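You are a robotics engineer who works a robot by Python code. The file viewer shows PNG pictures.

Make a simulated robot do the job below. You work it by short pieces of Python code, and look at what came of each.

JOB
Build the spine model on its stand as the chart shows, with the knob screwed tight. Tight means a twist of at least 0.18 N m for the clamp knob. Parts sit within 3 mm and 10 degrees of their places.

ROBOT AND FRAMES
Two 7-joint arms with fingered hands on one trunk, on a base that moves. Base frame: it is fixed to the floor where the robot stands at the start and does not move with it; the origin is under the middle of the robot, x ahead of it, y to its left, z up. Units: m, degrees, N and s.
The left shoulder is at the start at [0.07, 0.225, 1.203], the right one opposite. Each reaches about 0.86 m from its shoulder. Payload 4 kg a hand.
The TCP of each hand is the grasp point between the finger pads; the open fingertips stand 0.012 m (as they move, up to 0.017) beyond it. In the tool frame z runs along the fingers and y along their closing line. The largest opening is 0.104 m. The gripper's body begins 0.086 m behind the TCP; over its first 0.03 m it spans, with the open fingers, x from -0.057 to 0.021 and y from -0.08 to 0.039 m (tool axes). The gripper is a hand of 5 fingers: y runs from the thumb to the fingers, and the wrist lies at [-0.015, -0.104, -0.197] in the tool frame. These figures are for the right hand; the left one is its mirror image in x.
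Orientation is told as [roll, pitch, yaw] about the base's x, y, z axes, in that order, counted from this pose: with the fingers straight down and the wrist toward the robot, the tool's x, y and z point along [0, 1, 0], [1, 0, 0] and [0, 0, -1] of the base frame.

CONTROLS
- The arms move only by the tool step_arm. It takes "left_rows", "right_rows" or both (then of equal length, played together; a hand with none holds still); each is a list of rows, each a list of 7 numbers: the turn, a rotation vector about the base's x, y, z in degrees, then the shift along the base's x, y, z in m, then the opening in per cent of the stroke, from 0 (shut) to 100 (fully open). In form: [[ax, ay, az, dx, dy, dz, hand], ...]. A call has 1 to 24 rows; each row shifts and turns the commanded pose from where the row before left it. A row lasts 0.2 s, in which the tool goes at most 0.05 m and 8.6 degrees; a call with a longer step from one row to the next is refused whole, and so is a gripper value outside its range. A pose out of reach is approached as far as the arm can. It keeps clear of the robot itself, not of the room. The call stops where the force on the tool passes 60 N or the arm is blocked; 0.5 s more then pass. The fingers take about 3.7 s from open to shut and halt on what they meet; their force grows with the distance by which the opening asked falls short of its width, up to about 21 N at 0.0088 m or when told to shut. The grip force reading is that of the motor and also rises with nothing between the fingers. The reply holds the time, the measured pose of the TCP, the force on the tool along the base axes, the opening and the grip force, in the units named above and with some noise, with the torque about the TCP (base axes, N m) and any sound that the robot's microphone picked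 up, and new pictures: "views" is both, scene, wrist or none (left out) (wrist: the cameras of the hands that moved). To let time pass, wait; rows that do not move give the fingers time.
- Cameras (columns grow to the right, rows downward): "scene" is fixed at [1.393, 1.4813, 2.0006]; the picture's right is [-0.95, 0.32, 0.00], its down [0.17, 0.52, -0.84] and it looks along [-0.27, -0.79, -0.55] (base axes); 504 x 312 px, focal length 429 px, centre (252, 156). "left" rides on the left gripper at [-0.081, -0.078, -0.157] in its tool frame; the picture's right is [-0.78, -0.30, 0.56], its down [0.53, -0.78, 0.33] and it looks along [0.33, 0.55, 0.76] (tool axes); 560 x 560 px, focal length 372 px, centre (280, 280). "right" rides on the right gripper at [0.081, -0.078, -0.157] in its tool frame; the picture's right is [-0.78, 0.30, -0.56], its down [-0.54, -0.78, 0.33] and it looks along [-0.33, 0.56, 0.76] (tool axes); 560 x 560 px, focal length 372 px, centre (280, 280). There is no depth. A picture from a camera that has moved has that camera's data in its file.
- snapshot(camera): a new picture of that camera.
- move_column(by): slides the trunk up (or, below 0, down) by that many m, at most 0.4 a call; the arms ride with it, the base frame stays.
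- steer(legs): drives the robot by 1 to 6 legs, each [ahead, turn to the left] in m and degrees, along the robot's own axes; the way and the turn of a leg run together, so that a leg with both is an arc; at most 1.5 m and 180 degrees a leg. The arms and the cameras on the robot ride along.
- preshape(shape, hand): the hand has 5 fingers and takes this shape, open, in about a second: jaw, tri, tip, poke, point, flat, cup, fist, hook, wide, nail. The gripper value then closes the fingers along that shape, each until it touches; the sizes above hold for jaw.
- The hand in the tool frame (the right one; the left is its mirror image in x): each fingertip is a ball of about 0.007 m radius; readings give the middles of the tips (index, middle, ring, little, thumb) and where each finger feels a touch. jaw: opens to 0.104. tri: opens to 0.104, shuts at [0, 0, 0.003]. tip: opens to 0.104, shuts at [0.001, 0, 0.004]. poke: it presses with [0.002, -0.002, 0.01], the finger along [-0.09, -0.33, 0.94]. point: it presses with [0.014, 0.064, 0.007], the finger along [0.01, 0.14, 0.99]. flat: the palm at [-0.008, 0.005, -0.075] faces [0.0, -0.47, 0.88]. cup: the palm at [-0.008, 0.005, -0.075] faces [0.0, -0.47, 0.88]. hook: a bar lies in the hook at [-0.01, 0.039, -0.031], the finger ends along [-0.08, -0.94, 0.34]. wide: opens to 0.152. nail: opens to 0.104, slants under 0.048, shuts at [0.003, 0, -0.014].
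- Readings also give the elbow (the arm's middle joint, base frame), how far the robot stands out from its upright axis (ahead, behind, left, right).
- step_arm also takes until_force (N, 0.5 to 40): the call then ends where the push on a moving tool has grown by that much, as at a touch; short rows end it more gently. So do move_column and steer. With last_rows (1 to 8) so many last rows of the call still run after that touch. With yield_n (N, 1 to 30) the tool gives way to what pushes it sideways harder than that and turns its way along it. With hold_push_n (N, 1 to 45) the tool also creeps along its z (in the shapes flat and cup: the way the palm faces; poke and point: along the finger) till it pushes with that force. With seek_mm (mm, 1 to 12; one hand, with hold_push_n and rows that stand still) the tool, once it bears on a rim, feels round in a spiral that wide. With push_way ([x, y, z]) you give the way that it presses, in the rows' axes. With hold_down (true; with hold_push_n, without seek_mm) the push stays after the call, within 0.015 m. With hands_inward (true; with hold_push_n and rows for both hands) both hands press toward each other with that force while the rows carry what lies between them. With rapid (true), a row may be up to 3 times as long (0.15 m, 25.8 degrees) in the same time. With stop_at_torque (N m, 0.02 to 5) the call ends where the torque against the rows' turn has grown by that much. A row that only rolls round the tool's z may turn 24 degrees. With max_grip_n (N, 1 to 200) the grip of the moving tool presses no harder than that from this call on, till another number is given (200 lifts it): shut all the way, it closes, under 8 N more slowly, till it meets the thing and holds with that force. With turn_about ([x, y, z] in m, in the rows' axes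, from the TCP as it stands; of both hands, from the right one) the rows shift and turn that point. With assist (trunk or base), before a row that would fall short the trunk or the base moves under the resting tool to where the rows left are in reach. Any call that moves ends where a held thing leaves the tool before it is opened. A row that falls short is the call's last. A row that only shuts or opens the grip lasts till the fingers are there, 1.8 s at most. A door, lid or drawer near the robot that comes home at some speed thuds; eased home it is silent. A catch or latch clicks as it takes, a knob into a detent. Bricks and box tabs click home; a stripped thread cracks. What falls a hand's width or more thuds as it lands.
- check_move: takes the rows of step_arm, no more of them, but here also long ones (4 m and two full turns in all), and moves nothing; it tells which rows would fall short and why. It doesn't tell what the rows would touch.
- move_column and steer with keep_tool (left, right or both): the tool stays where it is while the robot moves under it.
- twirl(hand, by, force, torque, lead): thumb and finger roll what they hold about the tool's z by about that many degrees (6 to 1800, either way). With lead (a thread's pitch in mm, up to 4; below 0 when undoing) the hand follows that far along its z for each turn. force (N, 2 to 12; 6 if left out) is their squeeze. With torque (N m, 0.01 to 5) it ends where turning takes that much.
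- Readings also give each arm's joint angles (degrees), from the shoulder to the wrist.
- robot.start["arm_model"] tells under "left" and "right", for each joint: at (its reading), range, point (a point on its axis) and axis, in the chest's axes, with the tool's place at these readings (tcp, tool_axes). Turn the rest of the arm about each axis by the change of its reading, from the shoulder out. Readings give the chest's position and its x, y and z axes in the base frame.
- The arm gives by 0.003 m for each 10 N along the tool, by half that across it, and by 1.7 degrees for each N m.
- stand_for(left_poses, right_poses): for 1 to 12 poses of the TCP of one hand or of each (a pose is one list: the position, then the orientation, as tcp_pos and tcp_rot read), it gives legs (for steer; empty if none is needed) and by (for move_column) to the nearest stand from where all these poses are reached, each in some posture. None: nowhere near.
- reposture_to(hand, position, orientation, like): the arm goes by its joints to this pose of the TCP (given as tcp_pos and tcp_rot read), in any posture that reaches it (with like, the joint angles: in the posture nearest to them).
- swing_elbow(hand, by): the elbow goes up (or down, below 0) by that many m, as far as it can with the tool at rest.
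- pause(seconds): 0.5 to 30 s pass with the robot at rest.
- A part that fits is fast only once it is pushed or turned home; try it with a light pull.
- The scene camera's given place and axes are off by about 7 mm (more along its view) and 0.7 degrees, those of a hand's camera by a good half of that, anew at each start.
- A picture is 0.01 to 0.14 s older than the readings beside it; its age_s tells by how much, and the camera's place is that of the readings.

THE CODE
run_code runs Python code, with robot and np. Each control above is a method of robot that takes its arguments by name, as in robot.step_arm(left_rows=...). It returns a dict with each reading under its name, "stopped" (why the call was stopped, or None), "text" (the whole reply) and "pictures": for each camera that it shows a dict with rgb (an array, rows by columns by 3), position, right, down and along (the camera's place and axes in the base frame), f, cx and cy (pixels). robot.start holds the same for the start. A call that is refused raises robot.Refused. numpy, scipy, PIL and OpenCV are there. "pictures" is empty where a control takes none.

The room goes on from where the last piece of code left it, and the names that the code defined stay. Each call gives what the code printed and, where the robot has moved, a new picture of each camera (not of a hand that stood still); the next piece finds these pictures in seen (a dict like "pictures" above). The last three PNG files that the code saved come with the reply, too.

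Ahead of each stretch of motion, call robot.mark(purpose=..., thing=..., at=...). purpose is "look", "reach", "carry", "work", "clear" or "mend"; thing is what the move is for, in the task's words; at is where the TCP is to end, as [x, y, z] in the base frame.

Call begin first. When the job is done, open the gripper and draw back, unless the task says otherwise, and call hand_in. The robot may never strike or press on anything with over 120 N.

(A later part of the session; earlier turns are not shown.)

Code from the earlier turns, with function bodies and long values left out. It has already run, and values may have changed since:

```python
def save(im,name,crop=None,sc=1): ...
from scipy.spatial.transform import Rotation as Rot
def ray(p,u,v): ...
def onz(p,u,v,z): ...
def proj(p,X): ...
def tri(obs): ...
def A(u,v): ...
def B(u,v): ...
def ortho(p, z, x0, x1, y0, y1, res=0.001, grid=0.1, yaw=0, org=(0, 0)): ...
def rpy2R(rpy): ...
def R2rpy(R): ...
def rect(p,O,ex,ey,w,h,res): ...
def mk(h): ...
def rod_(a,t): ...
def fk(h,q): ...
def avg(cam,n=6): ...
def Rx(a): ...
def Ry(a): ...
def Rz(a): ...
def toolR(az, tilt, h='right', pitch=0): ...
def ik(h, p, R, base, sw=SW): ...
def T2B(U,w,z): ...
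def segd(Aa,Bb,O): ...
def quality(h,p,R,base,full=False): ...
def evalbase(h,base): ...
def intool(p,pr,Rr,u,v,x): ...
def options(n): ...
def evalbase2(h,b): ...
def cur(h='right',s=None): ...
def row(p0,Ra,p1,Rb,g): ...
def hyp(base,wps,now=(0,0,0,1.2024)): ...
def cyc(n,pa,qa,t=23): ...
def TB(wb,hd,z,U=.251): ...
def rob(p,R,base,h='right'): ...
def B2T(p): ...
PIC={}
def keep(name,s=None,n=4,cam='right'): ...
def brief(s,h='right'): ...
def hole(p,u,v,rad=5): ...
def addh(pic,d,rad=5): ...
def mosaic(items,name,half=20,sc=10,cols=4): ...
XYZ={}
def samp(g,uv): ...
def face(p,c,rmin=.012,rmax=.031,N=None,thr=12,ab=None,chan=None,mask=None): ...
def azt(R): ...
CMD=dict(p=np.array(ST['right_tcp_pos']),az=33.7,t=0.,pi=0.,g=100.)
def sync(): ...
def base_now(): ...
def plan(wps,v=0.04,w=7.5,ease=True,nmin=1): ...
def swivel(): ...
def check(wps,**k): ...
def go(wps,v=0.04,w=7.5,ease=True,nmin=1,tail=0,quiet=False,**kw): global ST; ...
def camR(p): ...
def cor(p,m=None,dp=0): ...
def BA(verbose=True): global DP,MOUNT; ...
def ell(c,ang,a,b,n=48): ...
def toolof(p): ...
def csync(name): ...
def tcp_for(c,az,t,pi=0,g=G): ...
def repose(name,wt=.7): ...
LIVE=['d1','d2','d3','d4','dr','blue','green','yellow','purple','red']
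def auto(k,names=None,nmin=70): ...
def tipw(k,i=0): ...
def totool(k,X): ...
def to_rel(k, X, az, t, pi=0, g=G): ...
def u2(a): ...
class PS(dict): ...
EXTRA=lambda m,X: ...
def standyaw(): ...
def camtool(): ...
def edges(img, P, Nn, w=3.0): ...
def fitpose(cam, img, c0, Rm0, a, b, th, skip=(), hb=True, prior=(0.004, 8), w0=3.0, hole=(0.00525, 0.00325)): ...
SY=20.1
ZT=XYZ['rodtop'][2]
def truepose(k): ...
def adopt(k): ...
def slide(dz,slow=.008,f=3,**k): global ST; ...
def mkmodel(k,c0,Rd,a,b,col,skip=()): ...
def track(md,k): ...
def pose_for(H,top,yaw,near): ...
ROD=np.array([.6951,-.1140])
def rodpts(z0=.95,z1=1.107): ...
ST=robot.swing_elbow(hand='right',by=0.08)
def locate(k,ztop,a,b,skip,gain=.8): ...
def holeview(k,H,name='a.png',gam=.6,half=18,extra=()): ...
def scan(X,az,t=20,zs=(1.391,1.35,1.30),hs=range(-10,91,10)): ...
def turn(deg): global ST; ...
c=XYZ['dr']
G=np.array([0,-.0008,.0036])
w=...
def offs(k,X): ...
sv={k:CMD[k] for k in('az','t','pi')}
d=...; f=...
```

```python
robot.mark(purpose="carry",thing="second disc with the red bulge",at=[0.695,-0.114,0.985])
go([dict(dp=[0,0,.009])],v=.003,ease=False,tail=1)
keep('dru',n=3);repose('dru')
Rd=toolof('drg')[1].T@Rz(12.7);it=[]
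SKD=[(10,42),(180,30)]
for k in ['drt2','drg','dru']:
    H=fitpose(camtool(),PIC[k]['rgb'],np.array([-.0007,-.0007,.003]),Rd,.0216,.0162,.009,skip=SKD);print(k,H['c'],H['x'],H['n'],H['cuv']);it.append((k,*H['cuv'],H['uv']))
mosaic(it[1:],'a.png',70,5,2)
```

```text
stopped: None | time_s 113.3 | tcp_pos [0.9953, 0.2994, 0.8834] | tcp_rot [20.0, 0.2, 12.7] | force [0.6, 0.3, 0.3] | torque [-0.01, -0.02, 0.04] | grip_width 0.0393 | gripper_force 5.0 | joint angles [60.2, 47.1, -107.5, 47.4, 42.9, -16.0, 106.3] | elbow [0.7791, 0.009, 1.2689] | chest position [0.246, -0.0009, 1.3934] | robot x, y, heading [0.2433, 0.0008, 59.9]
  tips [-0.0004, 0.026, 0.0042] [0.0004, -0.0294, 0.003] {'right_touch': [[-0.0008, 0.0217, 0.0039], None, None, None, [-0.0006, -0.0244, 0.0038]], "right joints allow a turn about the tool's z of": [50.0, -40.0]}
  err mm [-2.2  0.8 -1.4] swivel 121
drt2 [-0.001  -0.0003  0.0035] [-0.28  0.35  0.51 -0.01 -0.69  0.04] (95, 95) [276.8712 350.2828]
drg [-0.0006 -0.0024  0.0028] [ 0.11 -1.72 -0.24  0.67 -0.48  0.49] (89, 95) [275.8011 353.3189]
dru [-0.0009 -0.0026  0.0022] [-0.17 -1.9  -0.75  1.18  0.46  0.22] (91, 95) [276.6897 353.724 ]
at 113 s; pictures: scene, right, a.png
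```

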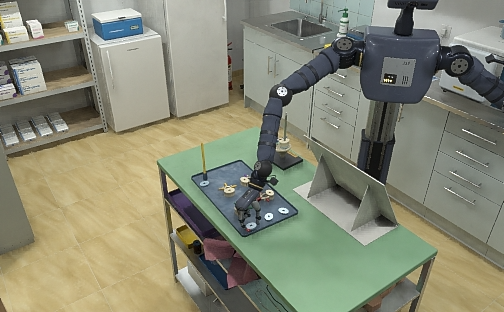

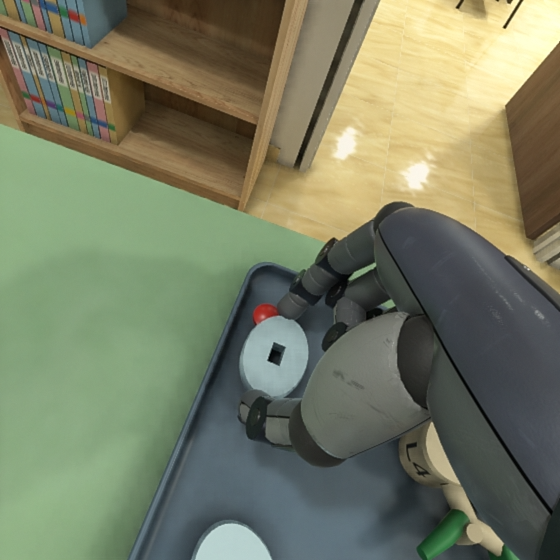

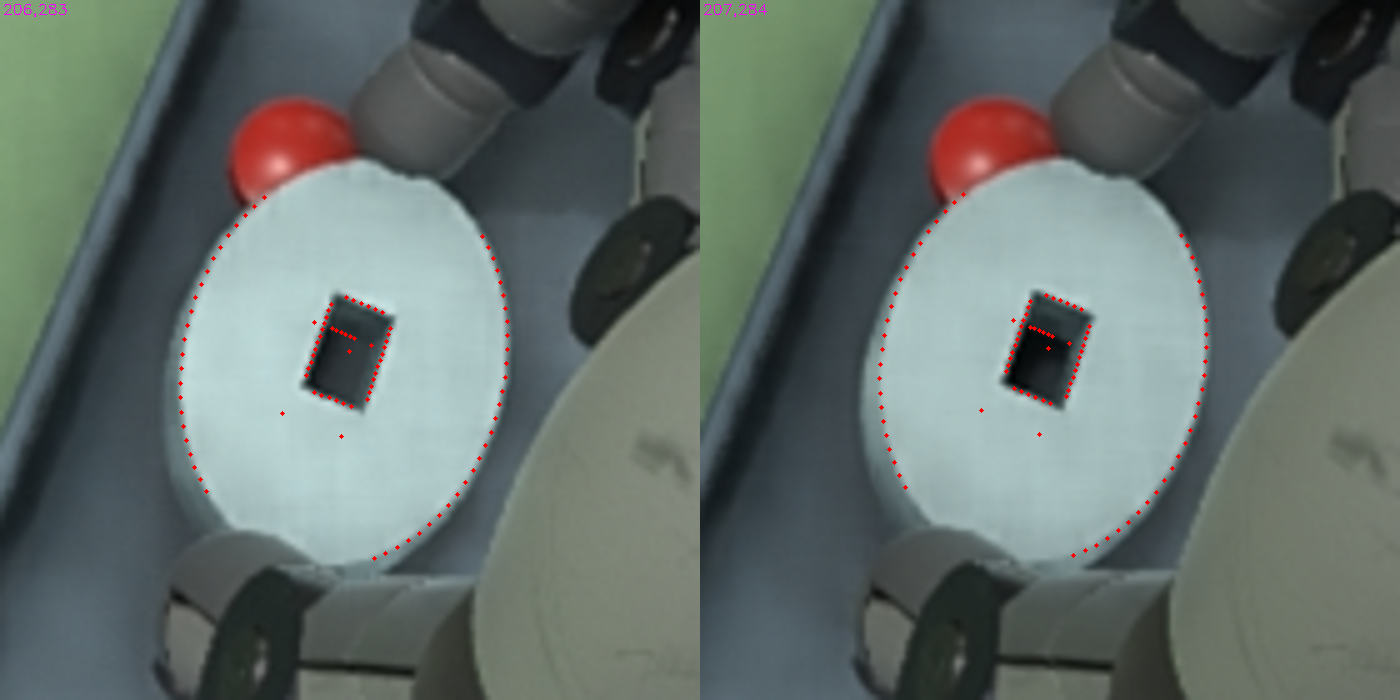

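```python
LIVE.remove('dr');sync()
w=[dict(p=[.975,.29,.96],az=25),dict(p=[.86,.25,1.12],az=105)]
if check(w):
    go(w,w=7.5,quiet=True)
    if not ST['stopped']:
        turn(-33)
        w=[dict(p=[.80,-.11,1.15],az=122,t=20,pi=0),dict(p=np.r_[ROD,1.147]+.03*u2(40),az=170)]
        if not ST['stopped'] and check(w+[dict(p=np.r_[ROD,1.135],az=200),dict(dp=[0,0,-.16])]):
            go(w,w=7.5)
```

```text
14 rows; arm clearance at swivel 40/60/80/100 [0.011 0.04  0.063 0.076] now 121 | every row is in reach
stopped: None | time_s 118.7 | tcp_pos [0.8983, -0.1266, 1.1199] | tcp_rot [20.1, -0.2, 72.0] | force [0.5, 0.8, -1.4] | torque [0.0, -0.01, -0.01] | grip_width 0.0393 | gripper_force 5.1 | joint angles [82.9, 68.7, -96.9, 69.9, 135.0, -65.7, -51.8] | elbow [0.6688, -0.3732, 1.3708] | chest position [0.2448, -0.0002, 1.3915] | robot x, y, heading [0.2443, -0.0006, 26.7]
  tips [-0.0004, 0.026, 0.0042] [-0.0003, -0.0296, 0.0023] {'right_touch': [[-0.0016, 0.0214, 0.0037], None, None, None, [-0.0008, -0.0243, 0.0025]]}
  base [ 0.2448 -0.0002 26.8392  1.3915]
23 rows; arm clearance at swivel 40/60/80/100 [-0.027 -0.006  0.024  0.05 ] now 100 | every row is in reach
stopped: None | time_s 122.3 | tcp_pos [0.718, -0.0959, 1.1477] | tcp_rot [19.9, -0.4, 169.9] | force [0.0, 0.3, 0.7] | torque [-0.01, -0.01, 0.0] | grip_width 0.0392 | gripper_force 5.2 | joint angles [87.7, 55.9, -97.8, 97.8, 121.6, -104.8, -92.5] | elbow [0.7096, -0.3124, 1.3797] | chest position [0.2458, 0.0001, 1.3907] | robot x, y, heading [0.2443, -0.0006, 26.8]
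  tips [-0.0004, 0.026, 0.0042] [-0.001, -0.0298, 0.0036] {'right_touch': [[-0.0014, 0.0214, 0.0035], None, None, None, [-0.0023, -0.024, 0.0033]], "right joints allow a turn about the tool's z of": [240.0, -90.0]}
  err mm [-0.1 -1.2  0.7] swivel 96
at 122 s; pictures: scene, right, left
```

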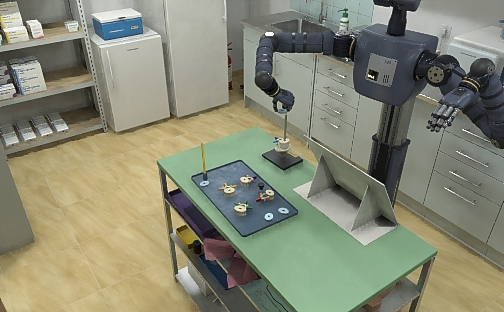

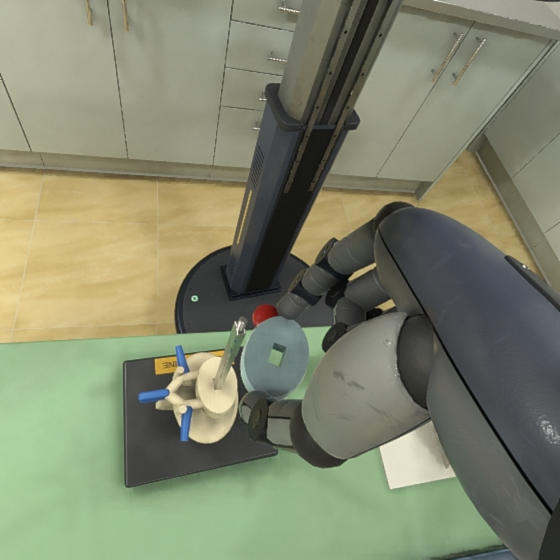

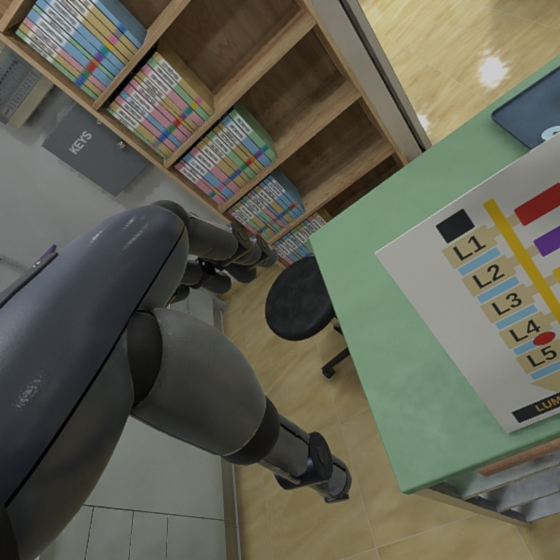

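```python
ST=robot.swing_elbow(hand='right',by=0.05);brief(ST)
keep('dr1');repose('dr1')
H=fitpose(camtool(),PIC['dr1']['rgb'],H['c'],Rd,.0216,.0162,.009,skip=SKD,prior=(.0007,3));print(H['c'],H['x'],H['n'],H['cuv'])
print(proj(cor('dr1'),np.r_[ROD,ZT]))
mosaic([('dr1',*proj(cor('dr1'),np.r_[ROD,ZT]),proj(cor('dr1'),np.r_[rodpts(.972),ell(np.r_[ROD,ZT],0,2.6,2.6,12)]))],'b.png',20,20,1)
H['R']=Rd
tg=pose_for(H,np.r_[ROD,ZT+.009+.0035],SY+180,200);print(tg)
go([dict(tg,p=tg['p']+[0,0,.007]),tg],v=.008,w=6,tail=2)
keep('dr2');repose('dr2')
H=fitpose(camtool(),PIC['dr2']['rgb'],H['c'],Rd,.0216,.0162,.009,skip=SKD,prior=(.0007,3));print(H['c'],H['x'],H['n'],H['cuv'])
holeview('dr2',H,gam=.8)
```

```text
stopped: None | time_s 123.5 | tcp_pos [0.7182, -0.0959, 1.1479] | tcp_rot [20.0, 0.0, 169.9] | force [-0.5, 0.0, 0.4] | torque [0.03, 0.03, 0.01] | grip_width 0.0393 | gripper_force 5.0 | joint angles [104.8, 52.4, -121.5, 97.9, 129.4, -95.6, -99.0] | elbow [0.7102, -0.299, 1.4352] | chest position [0.2457, 0.0002, 1.3905] | robot x, y, heading [0.2443, -0.0006, 26.8]
  tips [-0.0004, 0.026, 0.0042] [0.0007, -0.0296, 0.003] {'right_touch': [[-0.0005, 0.0203, 0.0043], None, None, None, [-0.001, -0.0241, 0.0027]]}
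[-0.0002 -0.0034  0.001 ] [ 0.69 -0.8  -1.24  1.93 -1.21  3.39] (81, 95) [276.4414 354.0787]
[243.9588 320.6795]
{'p': array([ 0.6918, -0.115 ,  1.1327]), 'az': np.float64(200.1774419321797), 't': np.float64(20.060257577329335), 'pi': np.float64(0.12426055693334803)}
stopped: None | time_s 125.6 | tcp_pos [0.6913, -0.1144, 1.1323] | tcp_rot [19.9, -0.2, -159.8] | force [0.8, -0.3, -0.6] | torque [-0.02, -0.03, 0.01] | grip_width 0.0392 | gripper_force 4.8 | joint angles [103.7, 50.0, -121.9, 110.6, 116.8, -99.8, -111.7] | elbow [0.7208, -0.2862, 1.4336] | chest position [0.2452, 0.0001, 1.3905] | robot x, y, heading [0.2443, -0.0006, 26.8]
  tips [-0.0004, 0.026, 0.0042] [0.0002, -0.0304, 0.0025] {'right_mean force': [-0.06, 0.0, -0.22], 'right_touch': [[-0.0009, 0.0211, 0.0027], None, None, None, [-0.0008, -0.0243, 0.0038]], "right joints allow a turn about the tool's z of": [130.0, -90.0]}
  err mm [-0.5  0.6 -0.4] swivel 110
[-0.0007 -0.0028  0.002 ] [-0.51  0.63  0.95  0.73  0.22  0.92] (85, 95) [276.6043 353.7528]
stud top rel. to part top -11.0 part [ 0.6938 -0.1143  1.1302] [   0.7   -0.1 -159. ]
at 126 s; pictures: scene, right, b.png, a.png
```

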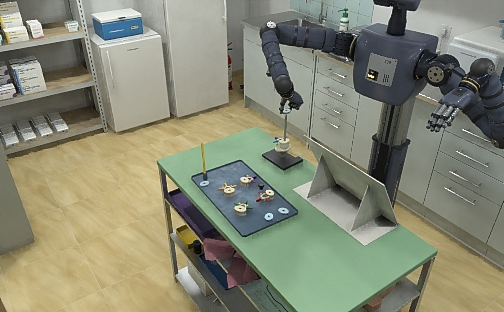

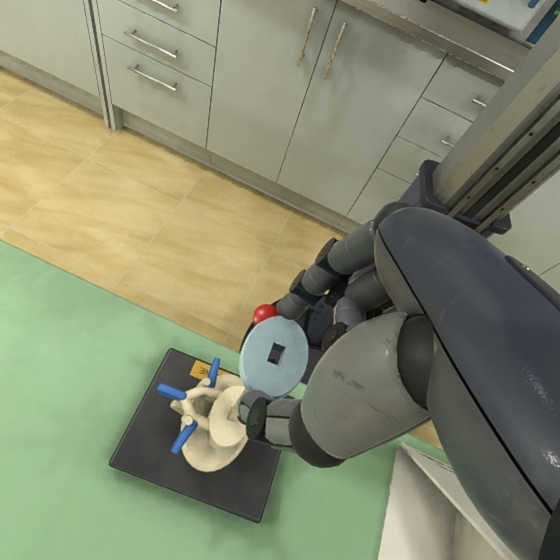

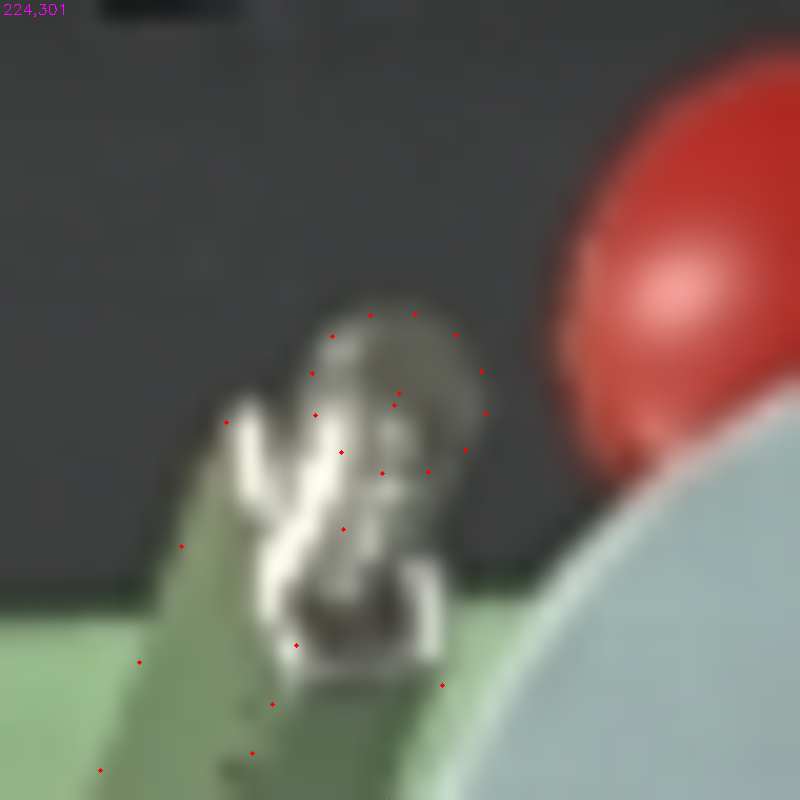

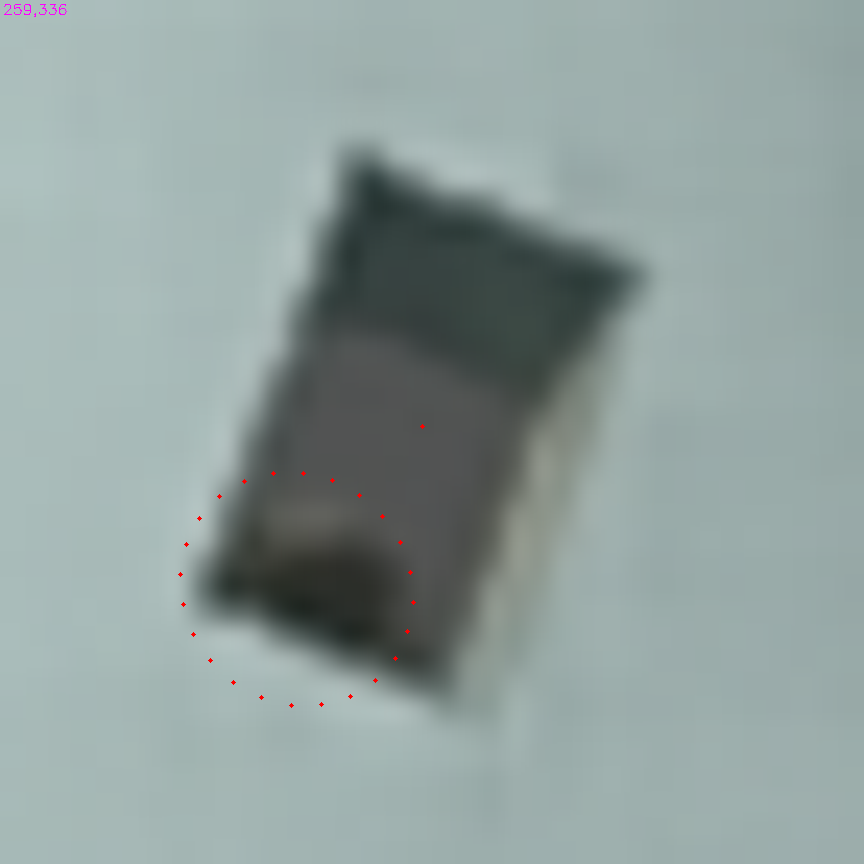

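```python
sv={k:CMD[k] for k in('az','t','pi')}
go([dict(dp=.0006*u2(20)+[0,0,-.001]),dict(dp=[0,0,-.010])],v=.002,ease=False,until_force=2);CMD.update(sv)
keep('dr3');repose('dr3')
H=fitpose(camtool(),PIC['dr3']['rgb'],H['c'],Rd,.0216,.0162,.009,skip=SKD,prior=(.0007,3),hb=False);print(H['c'],H['x'],H['n'],H['cuv'])
holeview('dr3',H,gam=.8)
```

```text
stopped: None | time_s 127.2 | tcp_pos [0.6927, -0.1145, 1.1198] | tcp_rot [19.9, -0.2, -159.9] | force [-1.5, -0.3, 0.4] | torque [-0.03, 0.02, -0.02] | grip_width 0.0392 | gripper_force 4.5 | joint angles [102.1, 49.7, -122.2, 110.0, 115.5, -98.8, -112.1] | elbow [0.7197, -0.2812, 1.4265] | chest position [0.2453, 0.0002, 1.3905] | robot x, y, heading [0.2443, -0.0006, 26.8]
  tips [-0.0004, 0.026, 0.0042] [0.0002, -0.0304, 0.0025] {'right_touch': [[-0.0011, 0.0208, 0.0043], None, None, None, [-0.0007, -0.0237, 0.0037]], "right joints allow a turn about the tool's z of": [130.0, -90.0]}
  err mm [ 0.3  0.3 -1.9] swivel 111
[ 0.     -0.0036  0.0003] [ 0.71 -0.82 -1.61  2.54  0.41  1.7 ] (79, 89) [276.7301 353.9991]
stud top rel. to part top -1.0 part [ 0.6955 -0.1134  1.1203] [   2.4    0.1 -158.3]
at 127 s; pictures: scene, right, a.png
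```

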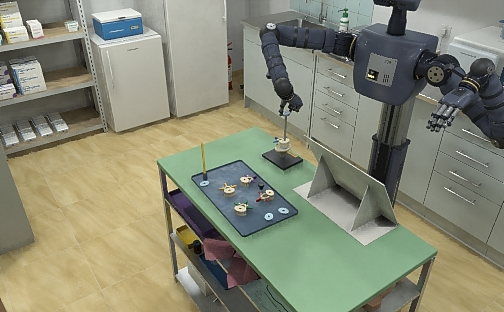

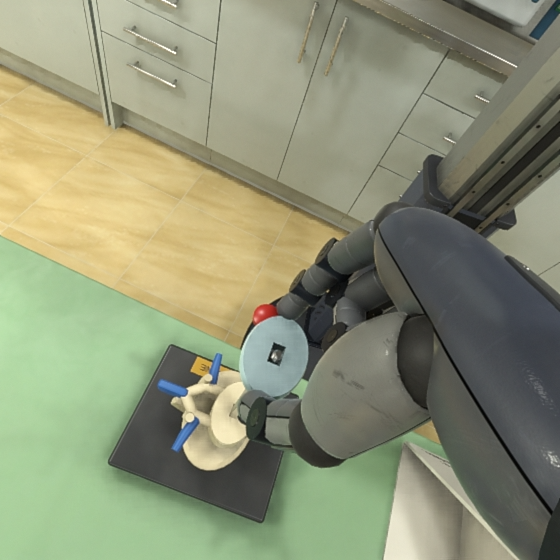

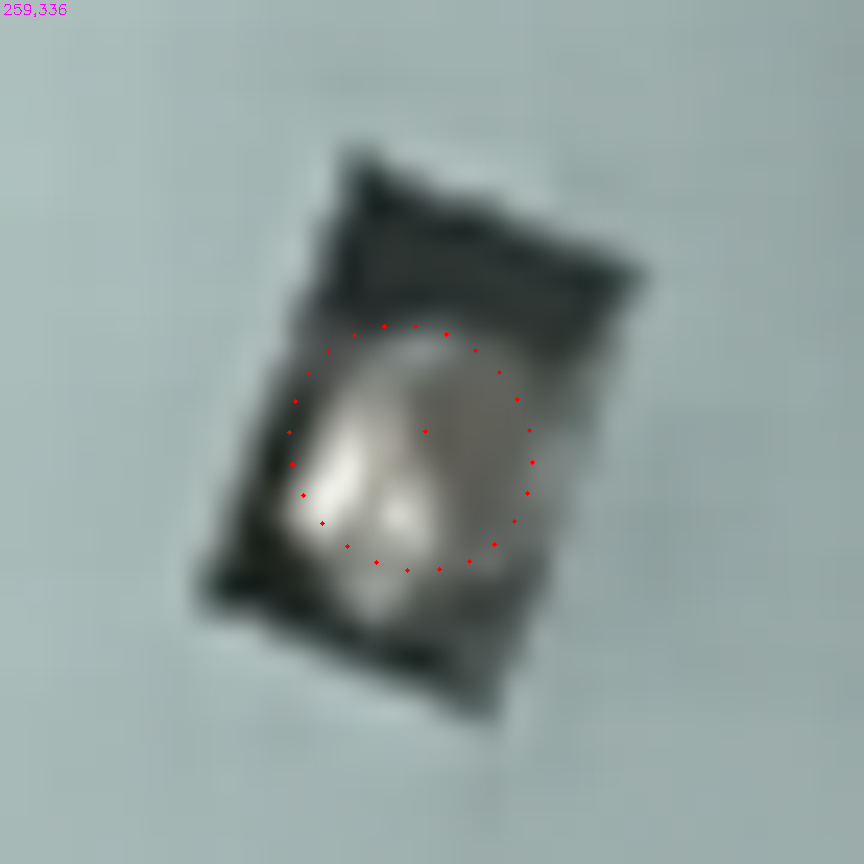

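```python
def thread_down(dxy,dz,first=.0055,slow=.008,f=2.5):
    global ST
    g=CMD['g'];rows=[[0,0,0,float(dxy[0]),float(dxy[1]),-.0003,g]]
    n=int(np.ceil(first/.0011));rows+=[[0,0,0,0,0,-(first-.0003)/n,g]]*n;d=dz-first-slow
    if d>0:
        n=int(np.ceil(d/.025));rows+=[[0,0,0,0,0,-d/n,g]]*n
    s=min(slow,dz-first);n=int(np.ceil(s/.0014));rows+=[[0,0,0,0,0,-s/n,g]]*n
    z0=ST['right_tcp_pos'][2];ST=robot.step_arm(right_rows=rows,until_force=f);print(len(rows),'rows');brief(ST)
    CMD['p']=CMD['p']+[dxy[0],dxy[1],ST['right_tcp_pos'][2]-z0 if ST['stopped'] else -dz]
thread_down(-.0005*u2(CMD['az']+90),1.1198-.0025-.9816+.0015)
keep('dr4');repose('dr4');print(swivel())
save(PIC['dr4']['rgb'],'a.png',(100,230,380,510),4)
```

```text
17 rows
stopped: None | time_s 134.9 | tcp_pos [0.6926, -0.1144, 0.9859] | tcp_rot [19.9, -0.2, -159.9] | force [0.0, 0.0, 0.2] | torque [-0.04, 0.01, -0.01] | grip_width 0.039 | gripper_force 4.8 | joint angles [82.9, 43.6, -122.5, 97.7, 104.2, -87.5, -116.1] | elbow [0.727, -0.2491, 1.3529] | chest position [0.2452, -0.0002, 1.393] | robot x, y, heading [0.2443, -0.0006, 26.8]
  tips [-0.0001, 0.0243, 0.0041] [0.0002, -0.0304, 0.0025] {'right_touch': [[-0.0009, 0.0204, 0.0043], None, None, None, [-0.0015, -0.0235, 0.0029]], "right joints allow a turn about the tool's z of": [210.0, -100.0]}
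114
at 135 s; pictures: scene, right, a.png
```

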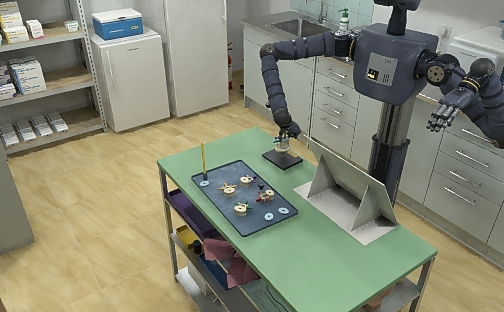

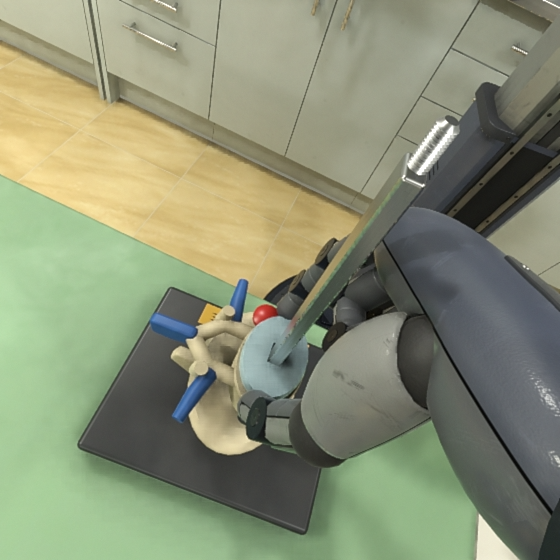

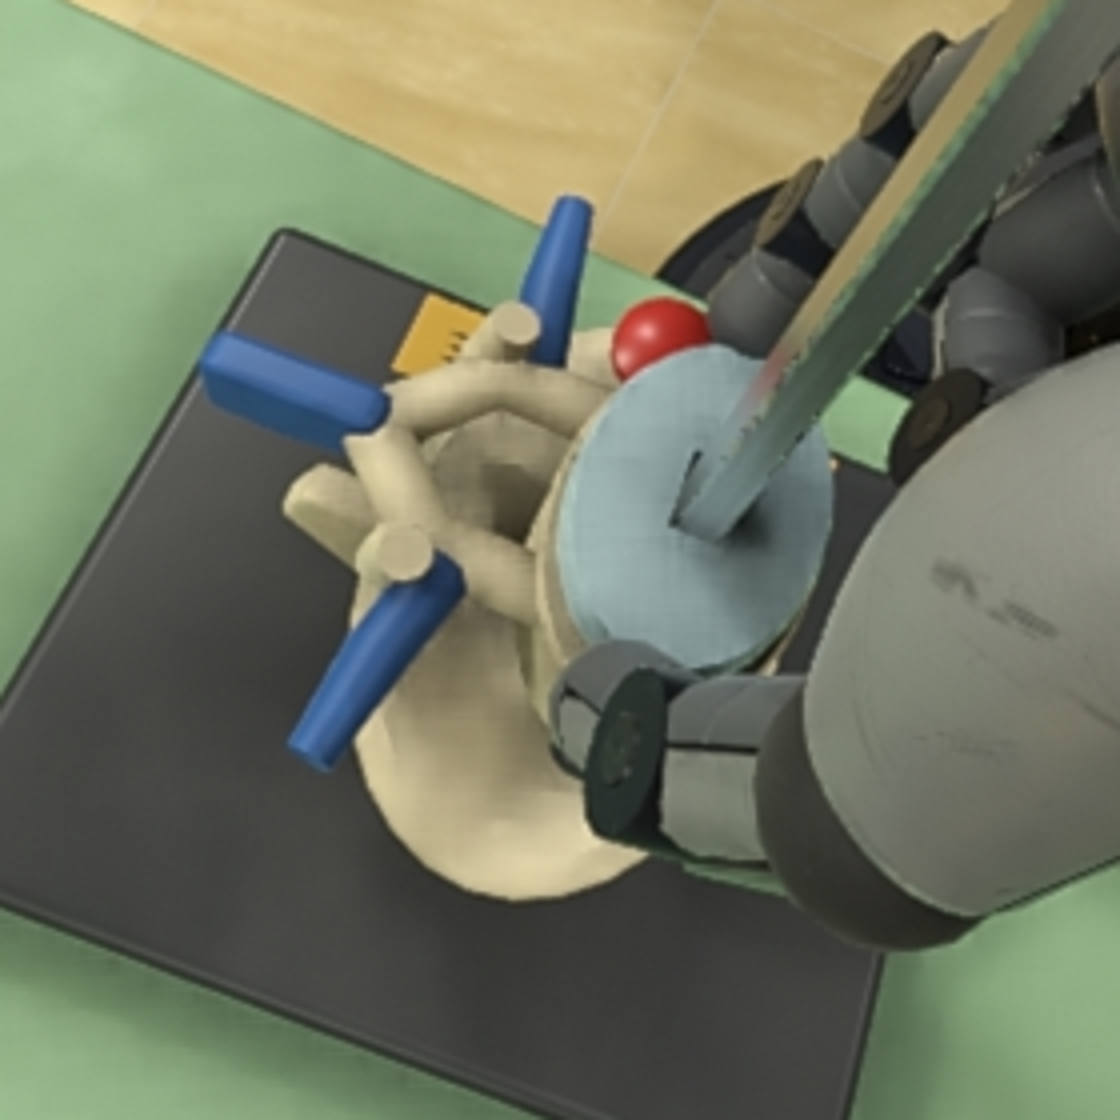

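```python
slide(.0032,f=2)
sync()
w=[dict(dp=.014*u2(110)+[0,0,.022]),dict(p=[.72,-.06,1.045],az=172),dict(p=[.84,-.08,1.10],az=90,t=22,pi=0,g=61),dict(p=[.93,-.13,1.12],az=-10)]
if check([dict(g=55)]+w):
    robot.mark(purpose="clear",thing="second disc with the red bulge",at=[.72,-.06,1.045])
    go([dict(g=55)],quiet=True)
    robot.mark(purpose="reach",thing="green vertebra L4",at=[1.009,0.198,0.883])
    go(w,w=8.2)
    if not ST['stopped'] and ST['right_tcp_pos'][2]>1.1 and ST['right_elbow'][2]>1.25:
        turn(28)
        c=XYZ['green']
        w=[dict(p=tcp_for(c+[-.008,0,.08],-39.8,23,0,G),az=-34,t=23,pi=0),dict(p=tcp_for(c+[0,0,.016],-39.8,23,0,G),az=-39.8)]
        check(w+[dict(dp=[0,0,-.026])])
```

```text
stopped: stopped in row 2 (right hand): the force on the tool changed by as much as was asked; the commanded pose now lies on the row's line, as far along as the tool got | time_s 136.0 | tcp_pos [0.6921, -0.1133, 0.9849] | tcp_rot [19.9, -0.2, -159.9] | force [0.1, -0.5, 1.4] | torque [0.01, 0.01, -0.01] | grip_width 0.039 | gripper_force 5.0 | joint angles [82.7, 43.4, -122.4, 97.4, 104.2, -87.5, -116.2] | elbow [0.7265, -0.2477, 1.3507] | chest position [0.245, -0.0002, 1.393] | robot x, y, heading [0.2443, -0.0006, 26.8]
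  tips [-0.0001, 0.0243, 0.0041] [0.0015, -0.0301, 0.0034] {'right_touch': [[-0.0005, 0.0211, 0.0041], None, None, None, [-0.0012, -0.0237, 0.0028]], "right joints allow a turn about the tool's z of": [210.0, -100.0], 'stopped in row 2 (right hand)': "the force on the tool changed by as much as was asked; the commanded pose now lies on the row's line, as far along as the tool got"}
30 rows; arm clearance at swivel 40/60/80/100 [-0.021  0.     0.03   0.056] now 114 | every row is in reach
stopped: None | time_s 144.0 | tcp_pos [0.9306, -0.1314, 1.1182] | tcp_rot [22.4, 0.2, -9.8] | force [-0.2, -0.3, -0.4] | torque [-0.02, -0.01, 0.01] | grip_width 0.0653 | gripper_force 0.0 | joint angles [99.4, 80.3, -118.2, 106.4, 49.2, -41.5, 92.3] | elbow [0.6217, -0.4193, 1.3963] | chest position [0.2471, -0.0006, 1.3932] | robot x, y, heading [0.2443, -0.0006, 26.8]
  tips [-0.0003, 0.0387, 0.0042] [0.0003, -0.04, 0.002] {"right joints allow a turn about the tool's z of": [140.0, -20.0]}
  err mm [ 0.6 -1.4 -1.8] swivel 104
stopped: None | time_s 146.2 | tcp_pos [0.9116, 0.206, 1.1183] | tcp_rot [22.4, 0.2, 18.2] | force [1.1, -0.7, 0.1] | torque [0.02, 0.0, 0.0] | grip_width 0.0653 | gripper_force 0.0 | joint angles [99.2, 80.3, -118.1, 106.4, 49.1, -41.5, 92.3] | elbow [0.7755, -0.1956, 1.3956] | chest position [0.2467, -0.0003, 1.3932] | robot x, y, heading [0.2433, 0.003, 54.7]
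  tips [-0.0003, 0.0387, 0.0042] [0.0003, -0.04, 0.002] {}
  base [ 0.2467 -0.0003 54.9066  1.3932]
11 rows; arm clearance at swivel 40/60/80/100 [-0.022  0.024  0.049  0.06 ] now 104 | every row is in reach
at 146 s; pictures: scene, right, left
```

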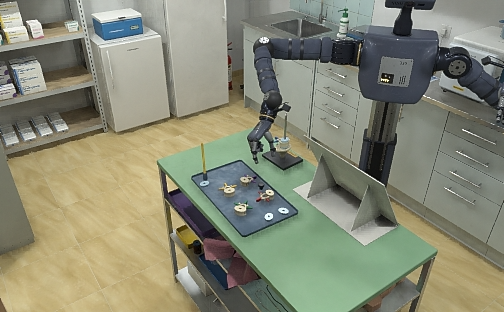

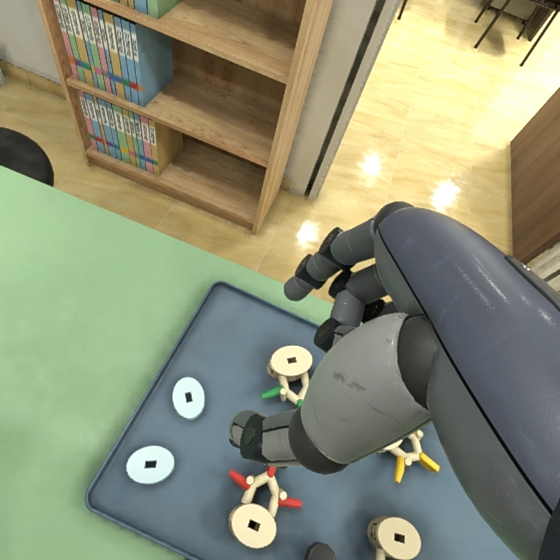

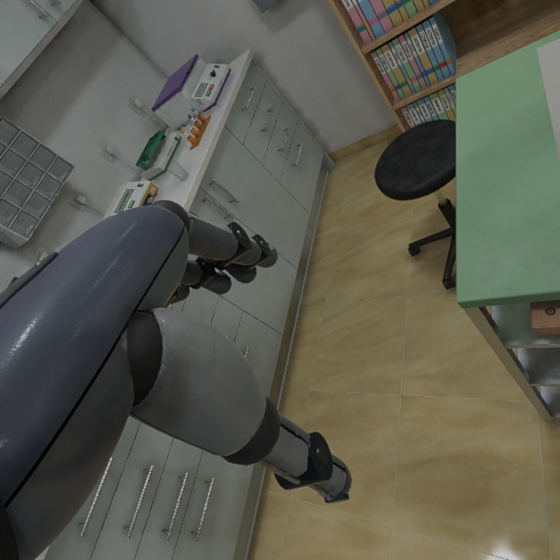

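```python
keep('gv',n=2);repose('gv');auto('gv',['green','d3','d4','red','purple'])
w=[dict(p=tcp_for(c+[-.008,0,.08],-39.8,23,0,G),az=-34,t=23,pi=0),dict(p=tcp_for(c+[0,0,.014],-39.8,23,0,G),az=-39.8)]
go(w,v=.035)
keep('gh',n=2);repose('gh');f=face(cor('gh'),c);print(f['c'],f['ang'],f['ab'],f['n']);d=offs('gh',f['c'])
if np.linalg.norm(d)<.005 and not ST['stopped']:
    go([dict(dp=d*.7+[0,0,.8795-(tipw('gh',0)[2]+tipw('gh',4)[2])/2])],v=.009)
    keep('gl',n=3);repose('gl');f=face(cor('gl'),c);print(f['c'],f['ang'],f['ab'],f['n']);d=offs('gl',f['c'])
```

```text
gv green [1.0082 0.199  0.8894] -41.7 [24.85 17.59] 104
gv d3 [0.8396 0.2475 0.8736] -50.3 [21.92 16.35] 117
gv d4 [0.9086 0.2631 0.8736] 53.4 [21.79 16.37] 113
gv red [0.8584 0.1371 0.8896] -75.2 [21.06 16.07] 112
gv purple [0.9322 0.016  0.8895] -67.7 [22.09 16.53] 108
stopped: None | time_s 148.8 | tcp_pos [1.0091, 0.1978, 0.9067] | tcp_rot [22.8, 0.3, -40.0] | force [-0.2, -0.7, 0.1] | torque [-0.04, 0.0, -0.01] | grip_width 0.0653 | gripper_force 0.0 | joint angles [67.4, 44.8, -114.6, 59.9, 42.5, -56.1, 154.1] | elbow [0.7762, -0.0153, 1.2915] | chest position [0.2451, -0.0008, 1.3944] | robot x, y, heading [0.2433, 0.003, 54.7]
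  tips [-0.0003, 0.0387, 0.0042] [0.0003, -0.04, 0.002] {"right joints allow a turn about the tool's z of": [60.0, -90.0]}
  err mm [ 0.3  0.7 -0. ] swivel 119
[1.0085 0.1989 0.8894] -40.730043505419786 [24.3597 17.5715] 114
offset mm: along y -0.95, along x -0.65
stopped: None | time_s 149.9 | tcp_pos [1.0091, 0.1971, 0.8816] | tcp_rot [22.8, 0.3, -39.8] | force [0.1, 0.1, 0.3] | torque [-0.01, -0.01, -0.01] | grip_width 0.0653 | gripper_force 0.1 | joint angles [63.9, 41.9, -113.8, 54.4, 42.2, -53.3, 154.4] | elbow [0.7683, -0.0047, 1.2738] | chest position [0.2451, -0.0005, 1.3943] | robot x, y, heading [0.2433, 0.003, 54.7]
  tips [-0.0003, 0.0387, 0.0042] [0.0003, -0.04, 0.002] {"right joints allow a turn about the tool's z of": [50.0, -80.0]}
  err mm [ 1.1 -0.1 -0.7] swivel 121
[1.0087 0.1994 0.8894] -40.411527553476674 [24.1729 17.3639] 94
offset mm: along y -0.85, along x 0.36
at 150 s; pictures: scene, right
```

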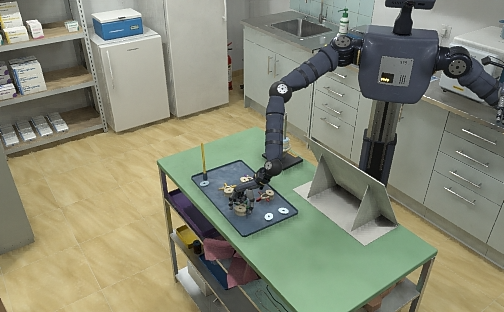

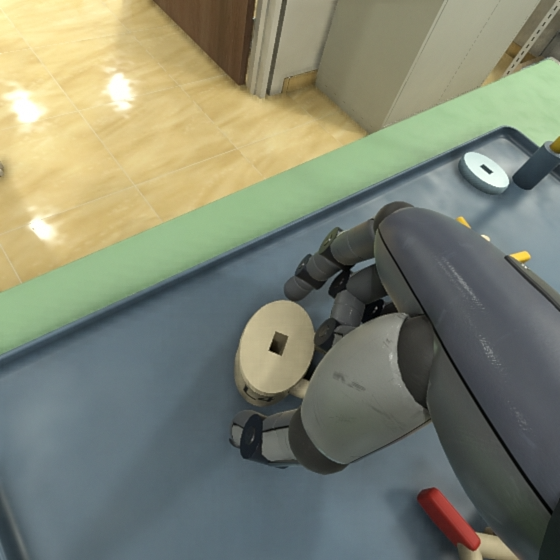

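```python
def addbottom(md,k,a,b,angs):
    cam=camtool();t=np.radians(angs);M=np.c_[a*np.cos(t),b*np.sin(t),0*t-.024];T=np.c_[-a*np.sin(t),b*np.cos(t),0*t];T/=np.linalg.norm(T,axis=1)[:,None]
    c,Rm=md['c'],md['R'];up=Rm[:,2]
    P_=proj(cam,c+M@Rm.T);D=proj(cam,c+(M+1e-4*T)@Rm.T)-P_;D/=np.linalg.norm(D,axis=1)[:,None]
    E,g,ok=edges(PIC[k]['rgb'],P_,np.c_[-D[:,1],D[:,0]],2.5)
    X=[]
    for e in E: o,d=ray(cam,*e);X.append(o+d*((c-o)@up-.024)/(d@up))
    M=(np.array(X)-c)@Rm;md['M']=np.r_[md['M'],M[ok]];md['T']=np.r_[md['T'],T[ok]]
def vmodel(k,f,col,ang):
    a,b=f['ab']/1000
    md=mkmodel(k,totool(k,f['c']),toolof(k)[1].T@Rz(ang),a,b,col,[(-8,14),(180,14),(-100,40)]);addbottom(md,k,a,b,np.arange(84,136,2.));return md
md=vmodel('gl',f,'green',-40.4);print(md['c'],Rot.from_matrix(toolof('gl')[1]@md['R']).as_euler('xyz',degrees=True))
go([dict(g=0)],tail=1,max_grip_n=6)
robot.mark(purpose="carry",thing="green vertebra L4",at=[0.695,-0.114,0.999])
go([dict(dp=[-.002,0,.016])],v=.007)
keep('gu',n=3);repose('gu');H=track(md,'gu')
mosaic([('gu',H['cuv'][0],H['cuv'][1]+10,H['uv'])],'a.png',70,6,1)
```

```text
[ 0.0044 -0.0015 -0.0065] [  0.       0.     -40.2953]
stopped: None | time_s 151.8 | tcp_pos [1.0091, 0.1969, 0.8818] | tcp_rot [22.8, 0.3, -39.8] | force [0.5, -0.4, 0.1] | torque [-0.02, -0.02, 0.01] | grip_width 0.0436 | gripper_force 6.0 | joint angles [63.9, 41.9, -113.9, 54.5, 42.2, -53.4, 154.4] | elbow [0.7674, -0.0053, 1.2752] | chest position [0.2451, -0.0006, 1.3943] | robot x, y, heading [0.2433, 0.003, 54.7]
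  tips [-0.0001, 0.0278, 0.0034] [0.0001, -0.0321, 0.0034] {'right_mean force': [0.18, -0.03, -0.1], 'right_touch': [[-0.001, 0.0241, 0.0042], None, None, None, [0.0009, -0.0271, 0.0029]], "right joints allow a turn about the tool's z of": [50.0, -80.0]}
  err mm [ 1.1 -0.3 -0.5] swivel 121
stopped: None | time_s 153.1 | tcp_pos [1.0063, 0.1959, 0.897] | tcp_rot [22.8, 0.3, -39.8] | force [-0.6, -0.4, -1.7] | torque [0.01, -0.02, 0.03] | grip_width 0.0436 | gripper_force 5.6 | joint angles [67.4, 44.0, -116.6, 59.4, 42.9, -55.1, 155.6] | elbow [0.7814, -0.0108, 1.2892] | chest position [0.2458, 0.001, 1.3943] | robot x, y, heading [0.2433, 0.003, 54.7]
  tips [-0.0001, 0.0278, 0.0034] [0.0005, -0.0328, 0.0031] {'right_touch': [[-0.0004, 0.0238, 0.0034], None, None, None, [0.0006, -0.0274, 0.0031]], "right joints allow a turn about the tool's z of": [60.0, -90.0]}
  err mm [ 0.3 -1.3 -1.3] swivel 122
track gu [ 0.2  -1.67 -1.61] [ 2.13  1.35 -0.31] 112 117
at 153 s; pictures: scene, right, a.png
```

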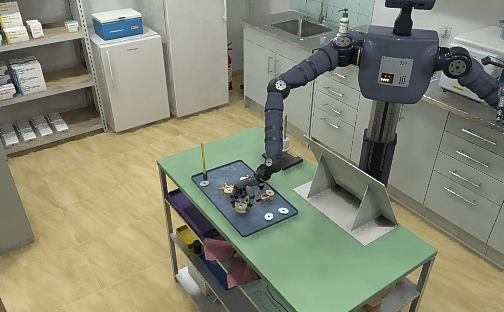

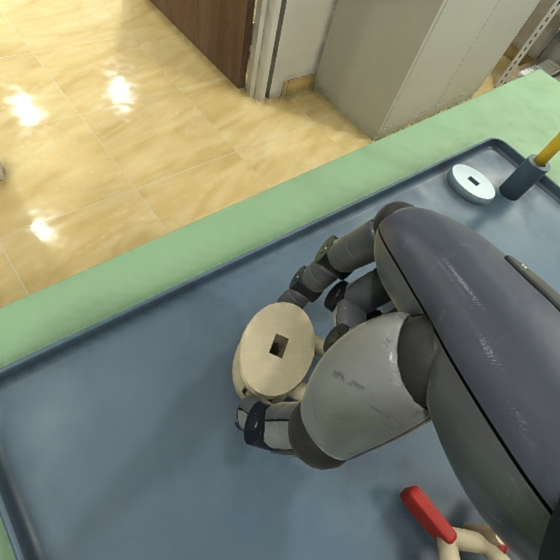

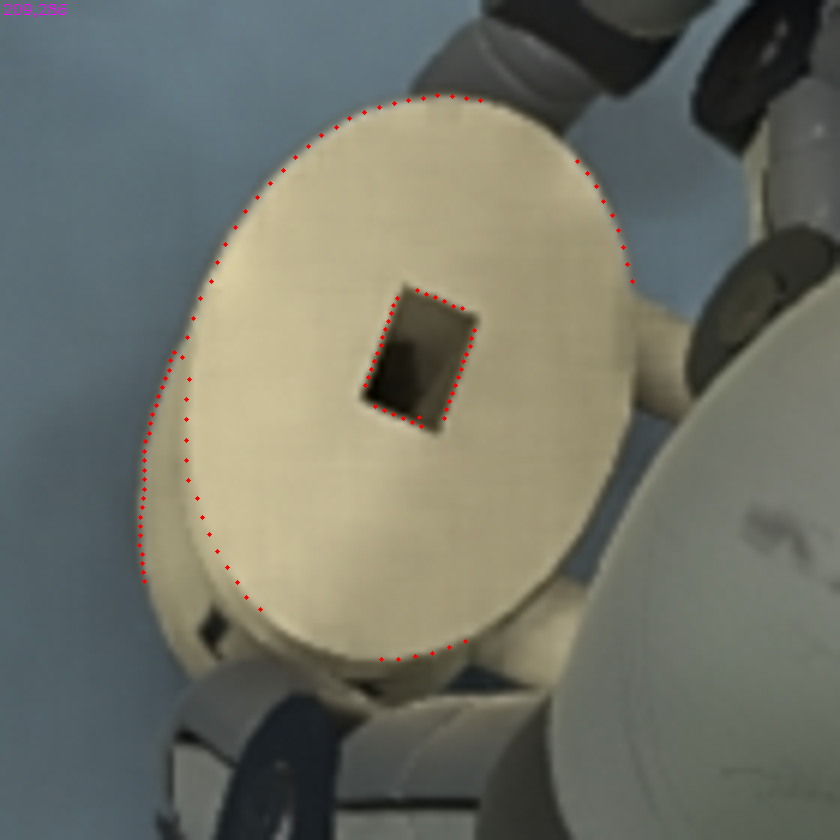

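```python
LIVE.remove('green')
def turnk(deg):
    global ST
    ST=robot.steer(legs=[[0,float(deg)]],keep_tool='right');brief(ST);print('  base',np.round(base_now(),4),'err',((np.array(ST['right_tcp_pos'])-CMD['p'])*1000).round(1),'swivel',swivel());sync()
tg=pose_for(H,np.r_[ROD,ZT+.025+.004],SY,20);print(tg)
w=[dict(p=[.985,.175,.98],az=-28),dict(p=[.84,.02,1.15],az=18,t=tg['t'],pi=tg['pi'])]
if check(w):
    go(w)
    if not ST['stopped']: turnk(-65)
```

```text
{'p': array([ 0.6988, -0.1142,  1.1391]), 'az': np.float64(20.792895027872476), 't': np.float64(20.739639799466246), 'pi': np.float64(-1.066523400797002)}
11 rows; arm clearance at swivel 40/60/80/100 [-0.026  0.01   0.053  0.065] now 122 | every row is in reach
stopped: None | time_s 155.8 | tcp_pos [0.8403, 0.0208, 1.1484] | tcp_rot [20.5, -1.1, 18.1] | force [0.2, 0.3, -0.7] | torque [-0.03, -0.01, 0.02] | grip_width 0.0436 | gripper_force 5.5 | joint angles [87.9, 120.1, -103.4, 131.4, 55.0, -40.7, 69.7] | elbow [0.628, -0.3621, 1.3938] | chest position [0.2458, 0.0011, 1.394] | robot x, y, heading [0.2433, 0.003, 54.7]
  tips [-0.0001, 0.0278, 0.0034] [0.0005, -0.0328, 0.0031] {'right_touch': [[-0.0016, 0.0236, 0.0037], None, None, None, [0.0008, -0.0269, 0.0032]], "right joints allow a turn about the tool's z of": [120.0, -20.0]}
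  err mm [ 0.3  0.8 -1.6] swivel 98
stopped: None | time_s 165.5 | tcp_pos [0.8394, 0.027, 1.1502] | tcp_rot [20.5, -0.9, 18.4] | force [-0.9, 0.0, -0.8] | torque [-0.02, 0.01, 0.02] | grip_width 0.0449 | gripper_force 5.9 | joint angles [89.2, 12.4, -100.7, 81.1, 73.6, -39.2, 57.1] | elbow [0.5897, -0.3383, 1.3822] | chest position [0.2461, 0.0009, 1.3935] | robot x, y, heading [0.2467, -0.0056, -9.3]
  tips [-0.0008, 0.0274, 0.0042] [0.0005, -0.0328, 0.0031] {'right_touch': [[-0.0018, 0.0243, 0.0043], None, None, None, [0.0025, -0.0276, 0.0028]]}
  base [ 0.2461  0.0009 -9.5848  1.3935] err [-0.6  7.   0.2] swivel 97
at 165 s; pictures: scene, right, left
```

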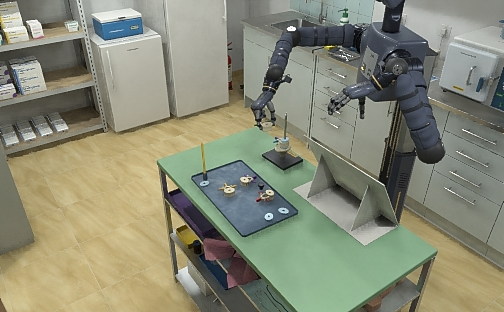

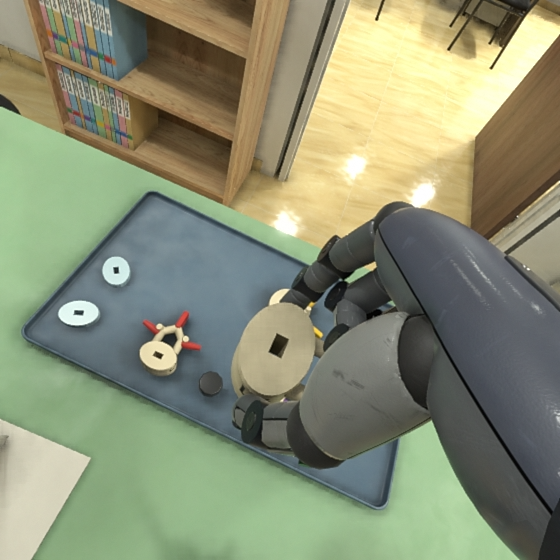

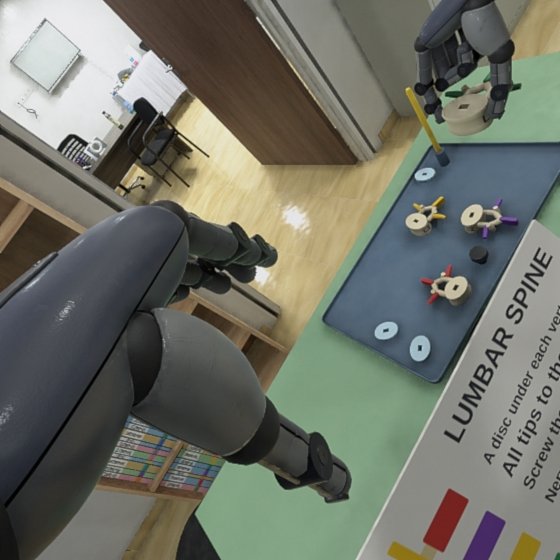

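```python
keep('g0',n=2);repose('g0');H=track(md,'g0')
tg=pose_for(H,np.r_[ROD,ZT+.025+.003],SY,20);print(tg)
w=[dict(tg,p=tg['p']+[.004,.004,.018]),tg]
if check(w+[dict(dp=[0,0,-.145])]):
    go(w,v=.025,tail=2)
    keep('g1');repose('g1');H=track(md,'g1');t,R=toolof('g1');print(t+R@H['c'],(t+R@H['c'])[:2]-ROD,Rot.from_matrix(R@H['R']).as_euler('xyz',degrees=True))
    mosaic([('g1',250,395,proj(cor('g1'),rodpts(.975)))],'a.png',70,7,1)
```

```text
track g0 [ 0.55 -1.94 -2.22] [ 2.52  1.8  -3.76] 109 117
{'p': array([ 0.6992, -0.114 ,  1.1374]), 'az': np.float64(24.254574026863647), 't': np.float64(20.292059701732338), 'pi': np.float64(-1.4336547547675929)}
10 rows; arm clearance at swivel 40/60/80/100 [0.093 0.093 0.093 0.093] now 97 | every row is in reach
stopped: None | time_s 167.9 | tcp_pos [0.6999, -0.1172, 1.1371] | tcp_rot [20.3, -1.5, 24.5] | force [1.0, -0.5, 1.8] | torque [0.03, 0.03, -0.01] | grip_width 0.0451 | gripper_force 6.1 | joint angles [90.1, 46.3, -105.3, 117.7, 66.2, -35.6, 54.9] | elbow [0.4812, -0.5006, 1.3885] | chest position [0.2461, 0.0, 1.3932] | robot x, y, heading [0.2467, -0.0056, -9.3]
  tips [0.0011, 0.0283, 0.0045] [0.0004, -0.0324, 0.0029] {'right_mean force': [0.08, -0.56, 1.34], 'right_touch': [[-0.0014, 0.0242, 0.0039], None, None, None, [0.0003, -0.0264, 0.0031]], "right joints allow a turn about the tool's z of": [140.0, -10.0]}
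  err mm [ 0.7 -3.2 -0.3] swivel 99
track g1 [ 0.07 -2.08 -2.9 ] [3.13 0.97 0.05] 110 117
[ 0.6964 -0.1178  1.1475] [ 0.0013 -0.0038] [ 0.5787 -0.8254 24.1381]
at 168 s; pictures: scene, right, a.png
```

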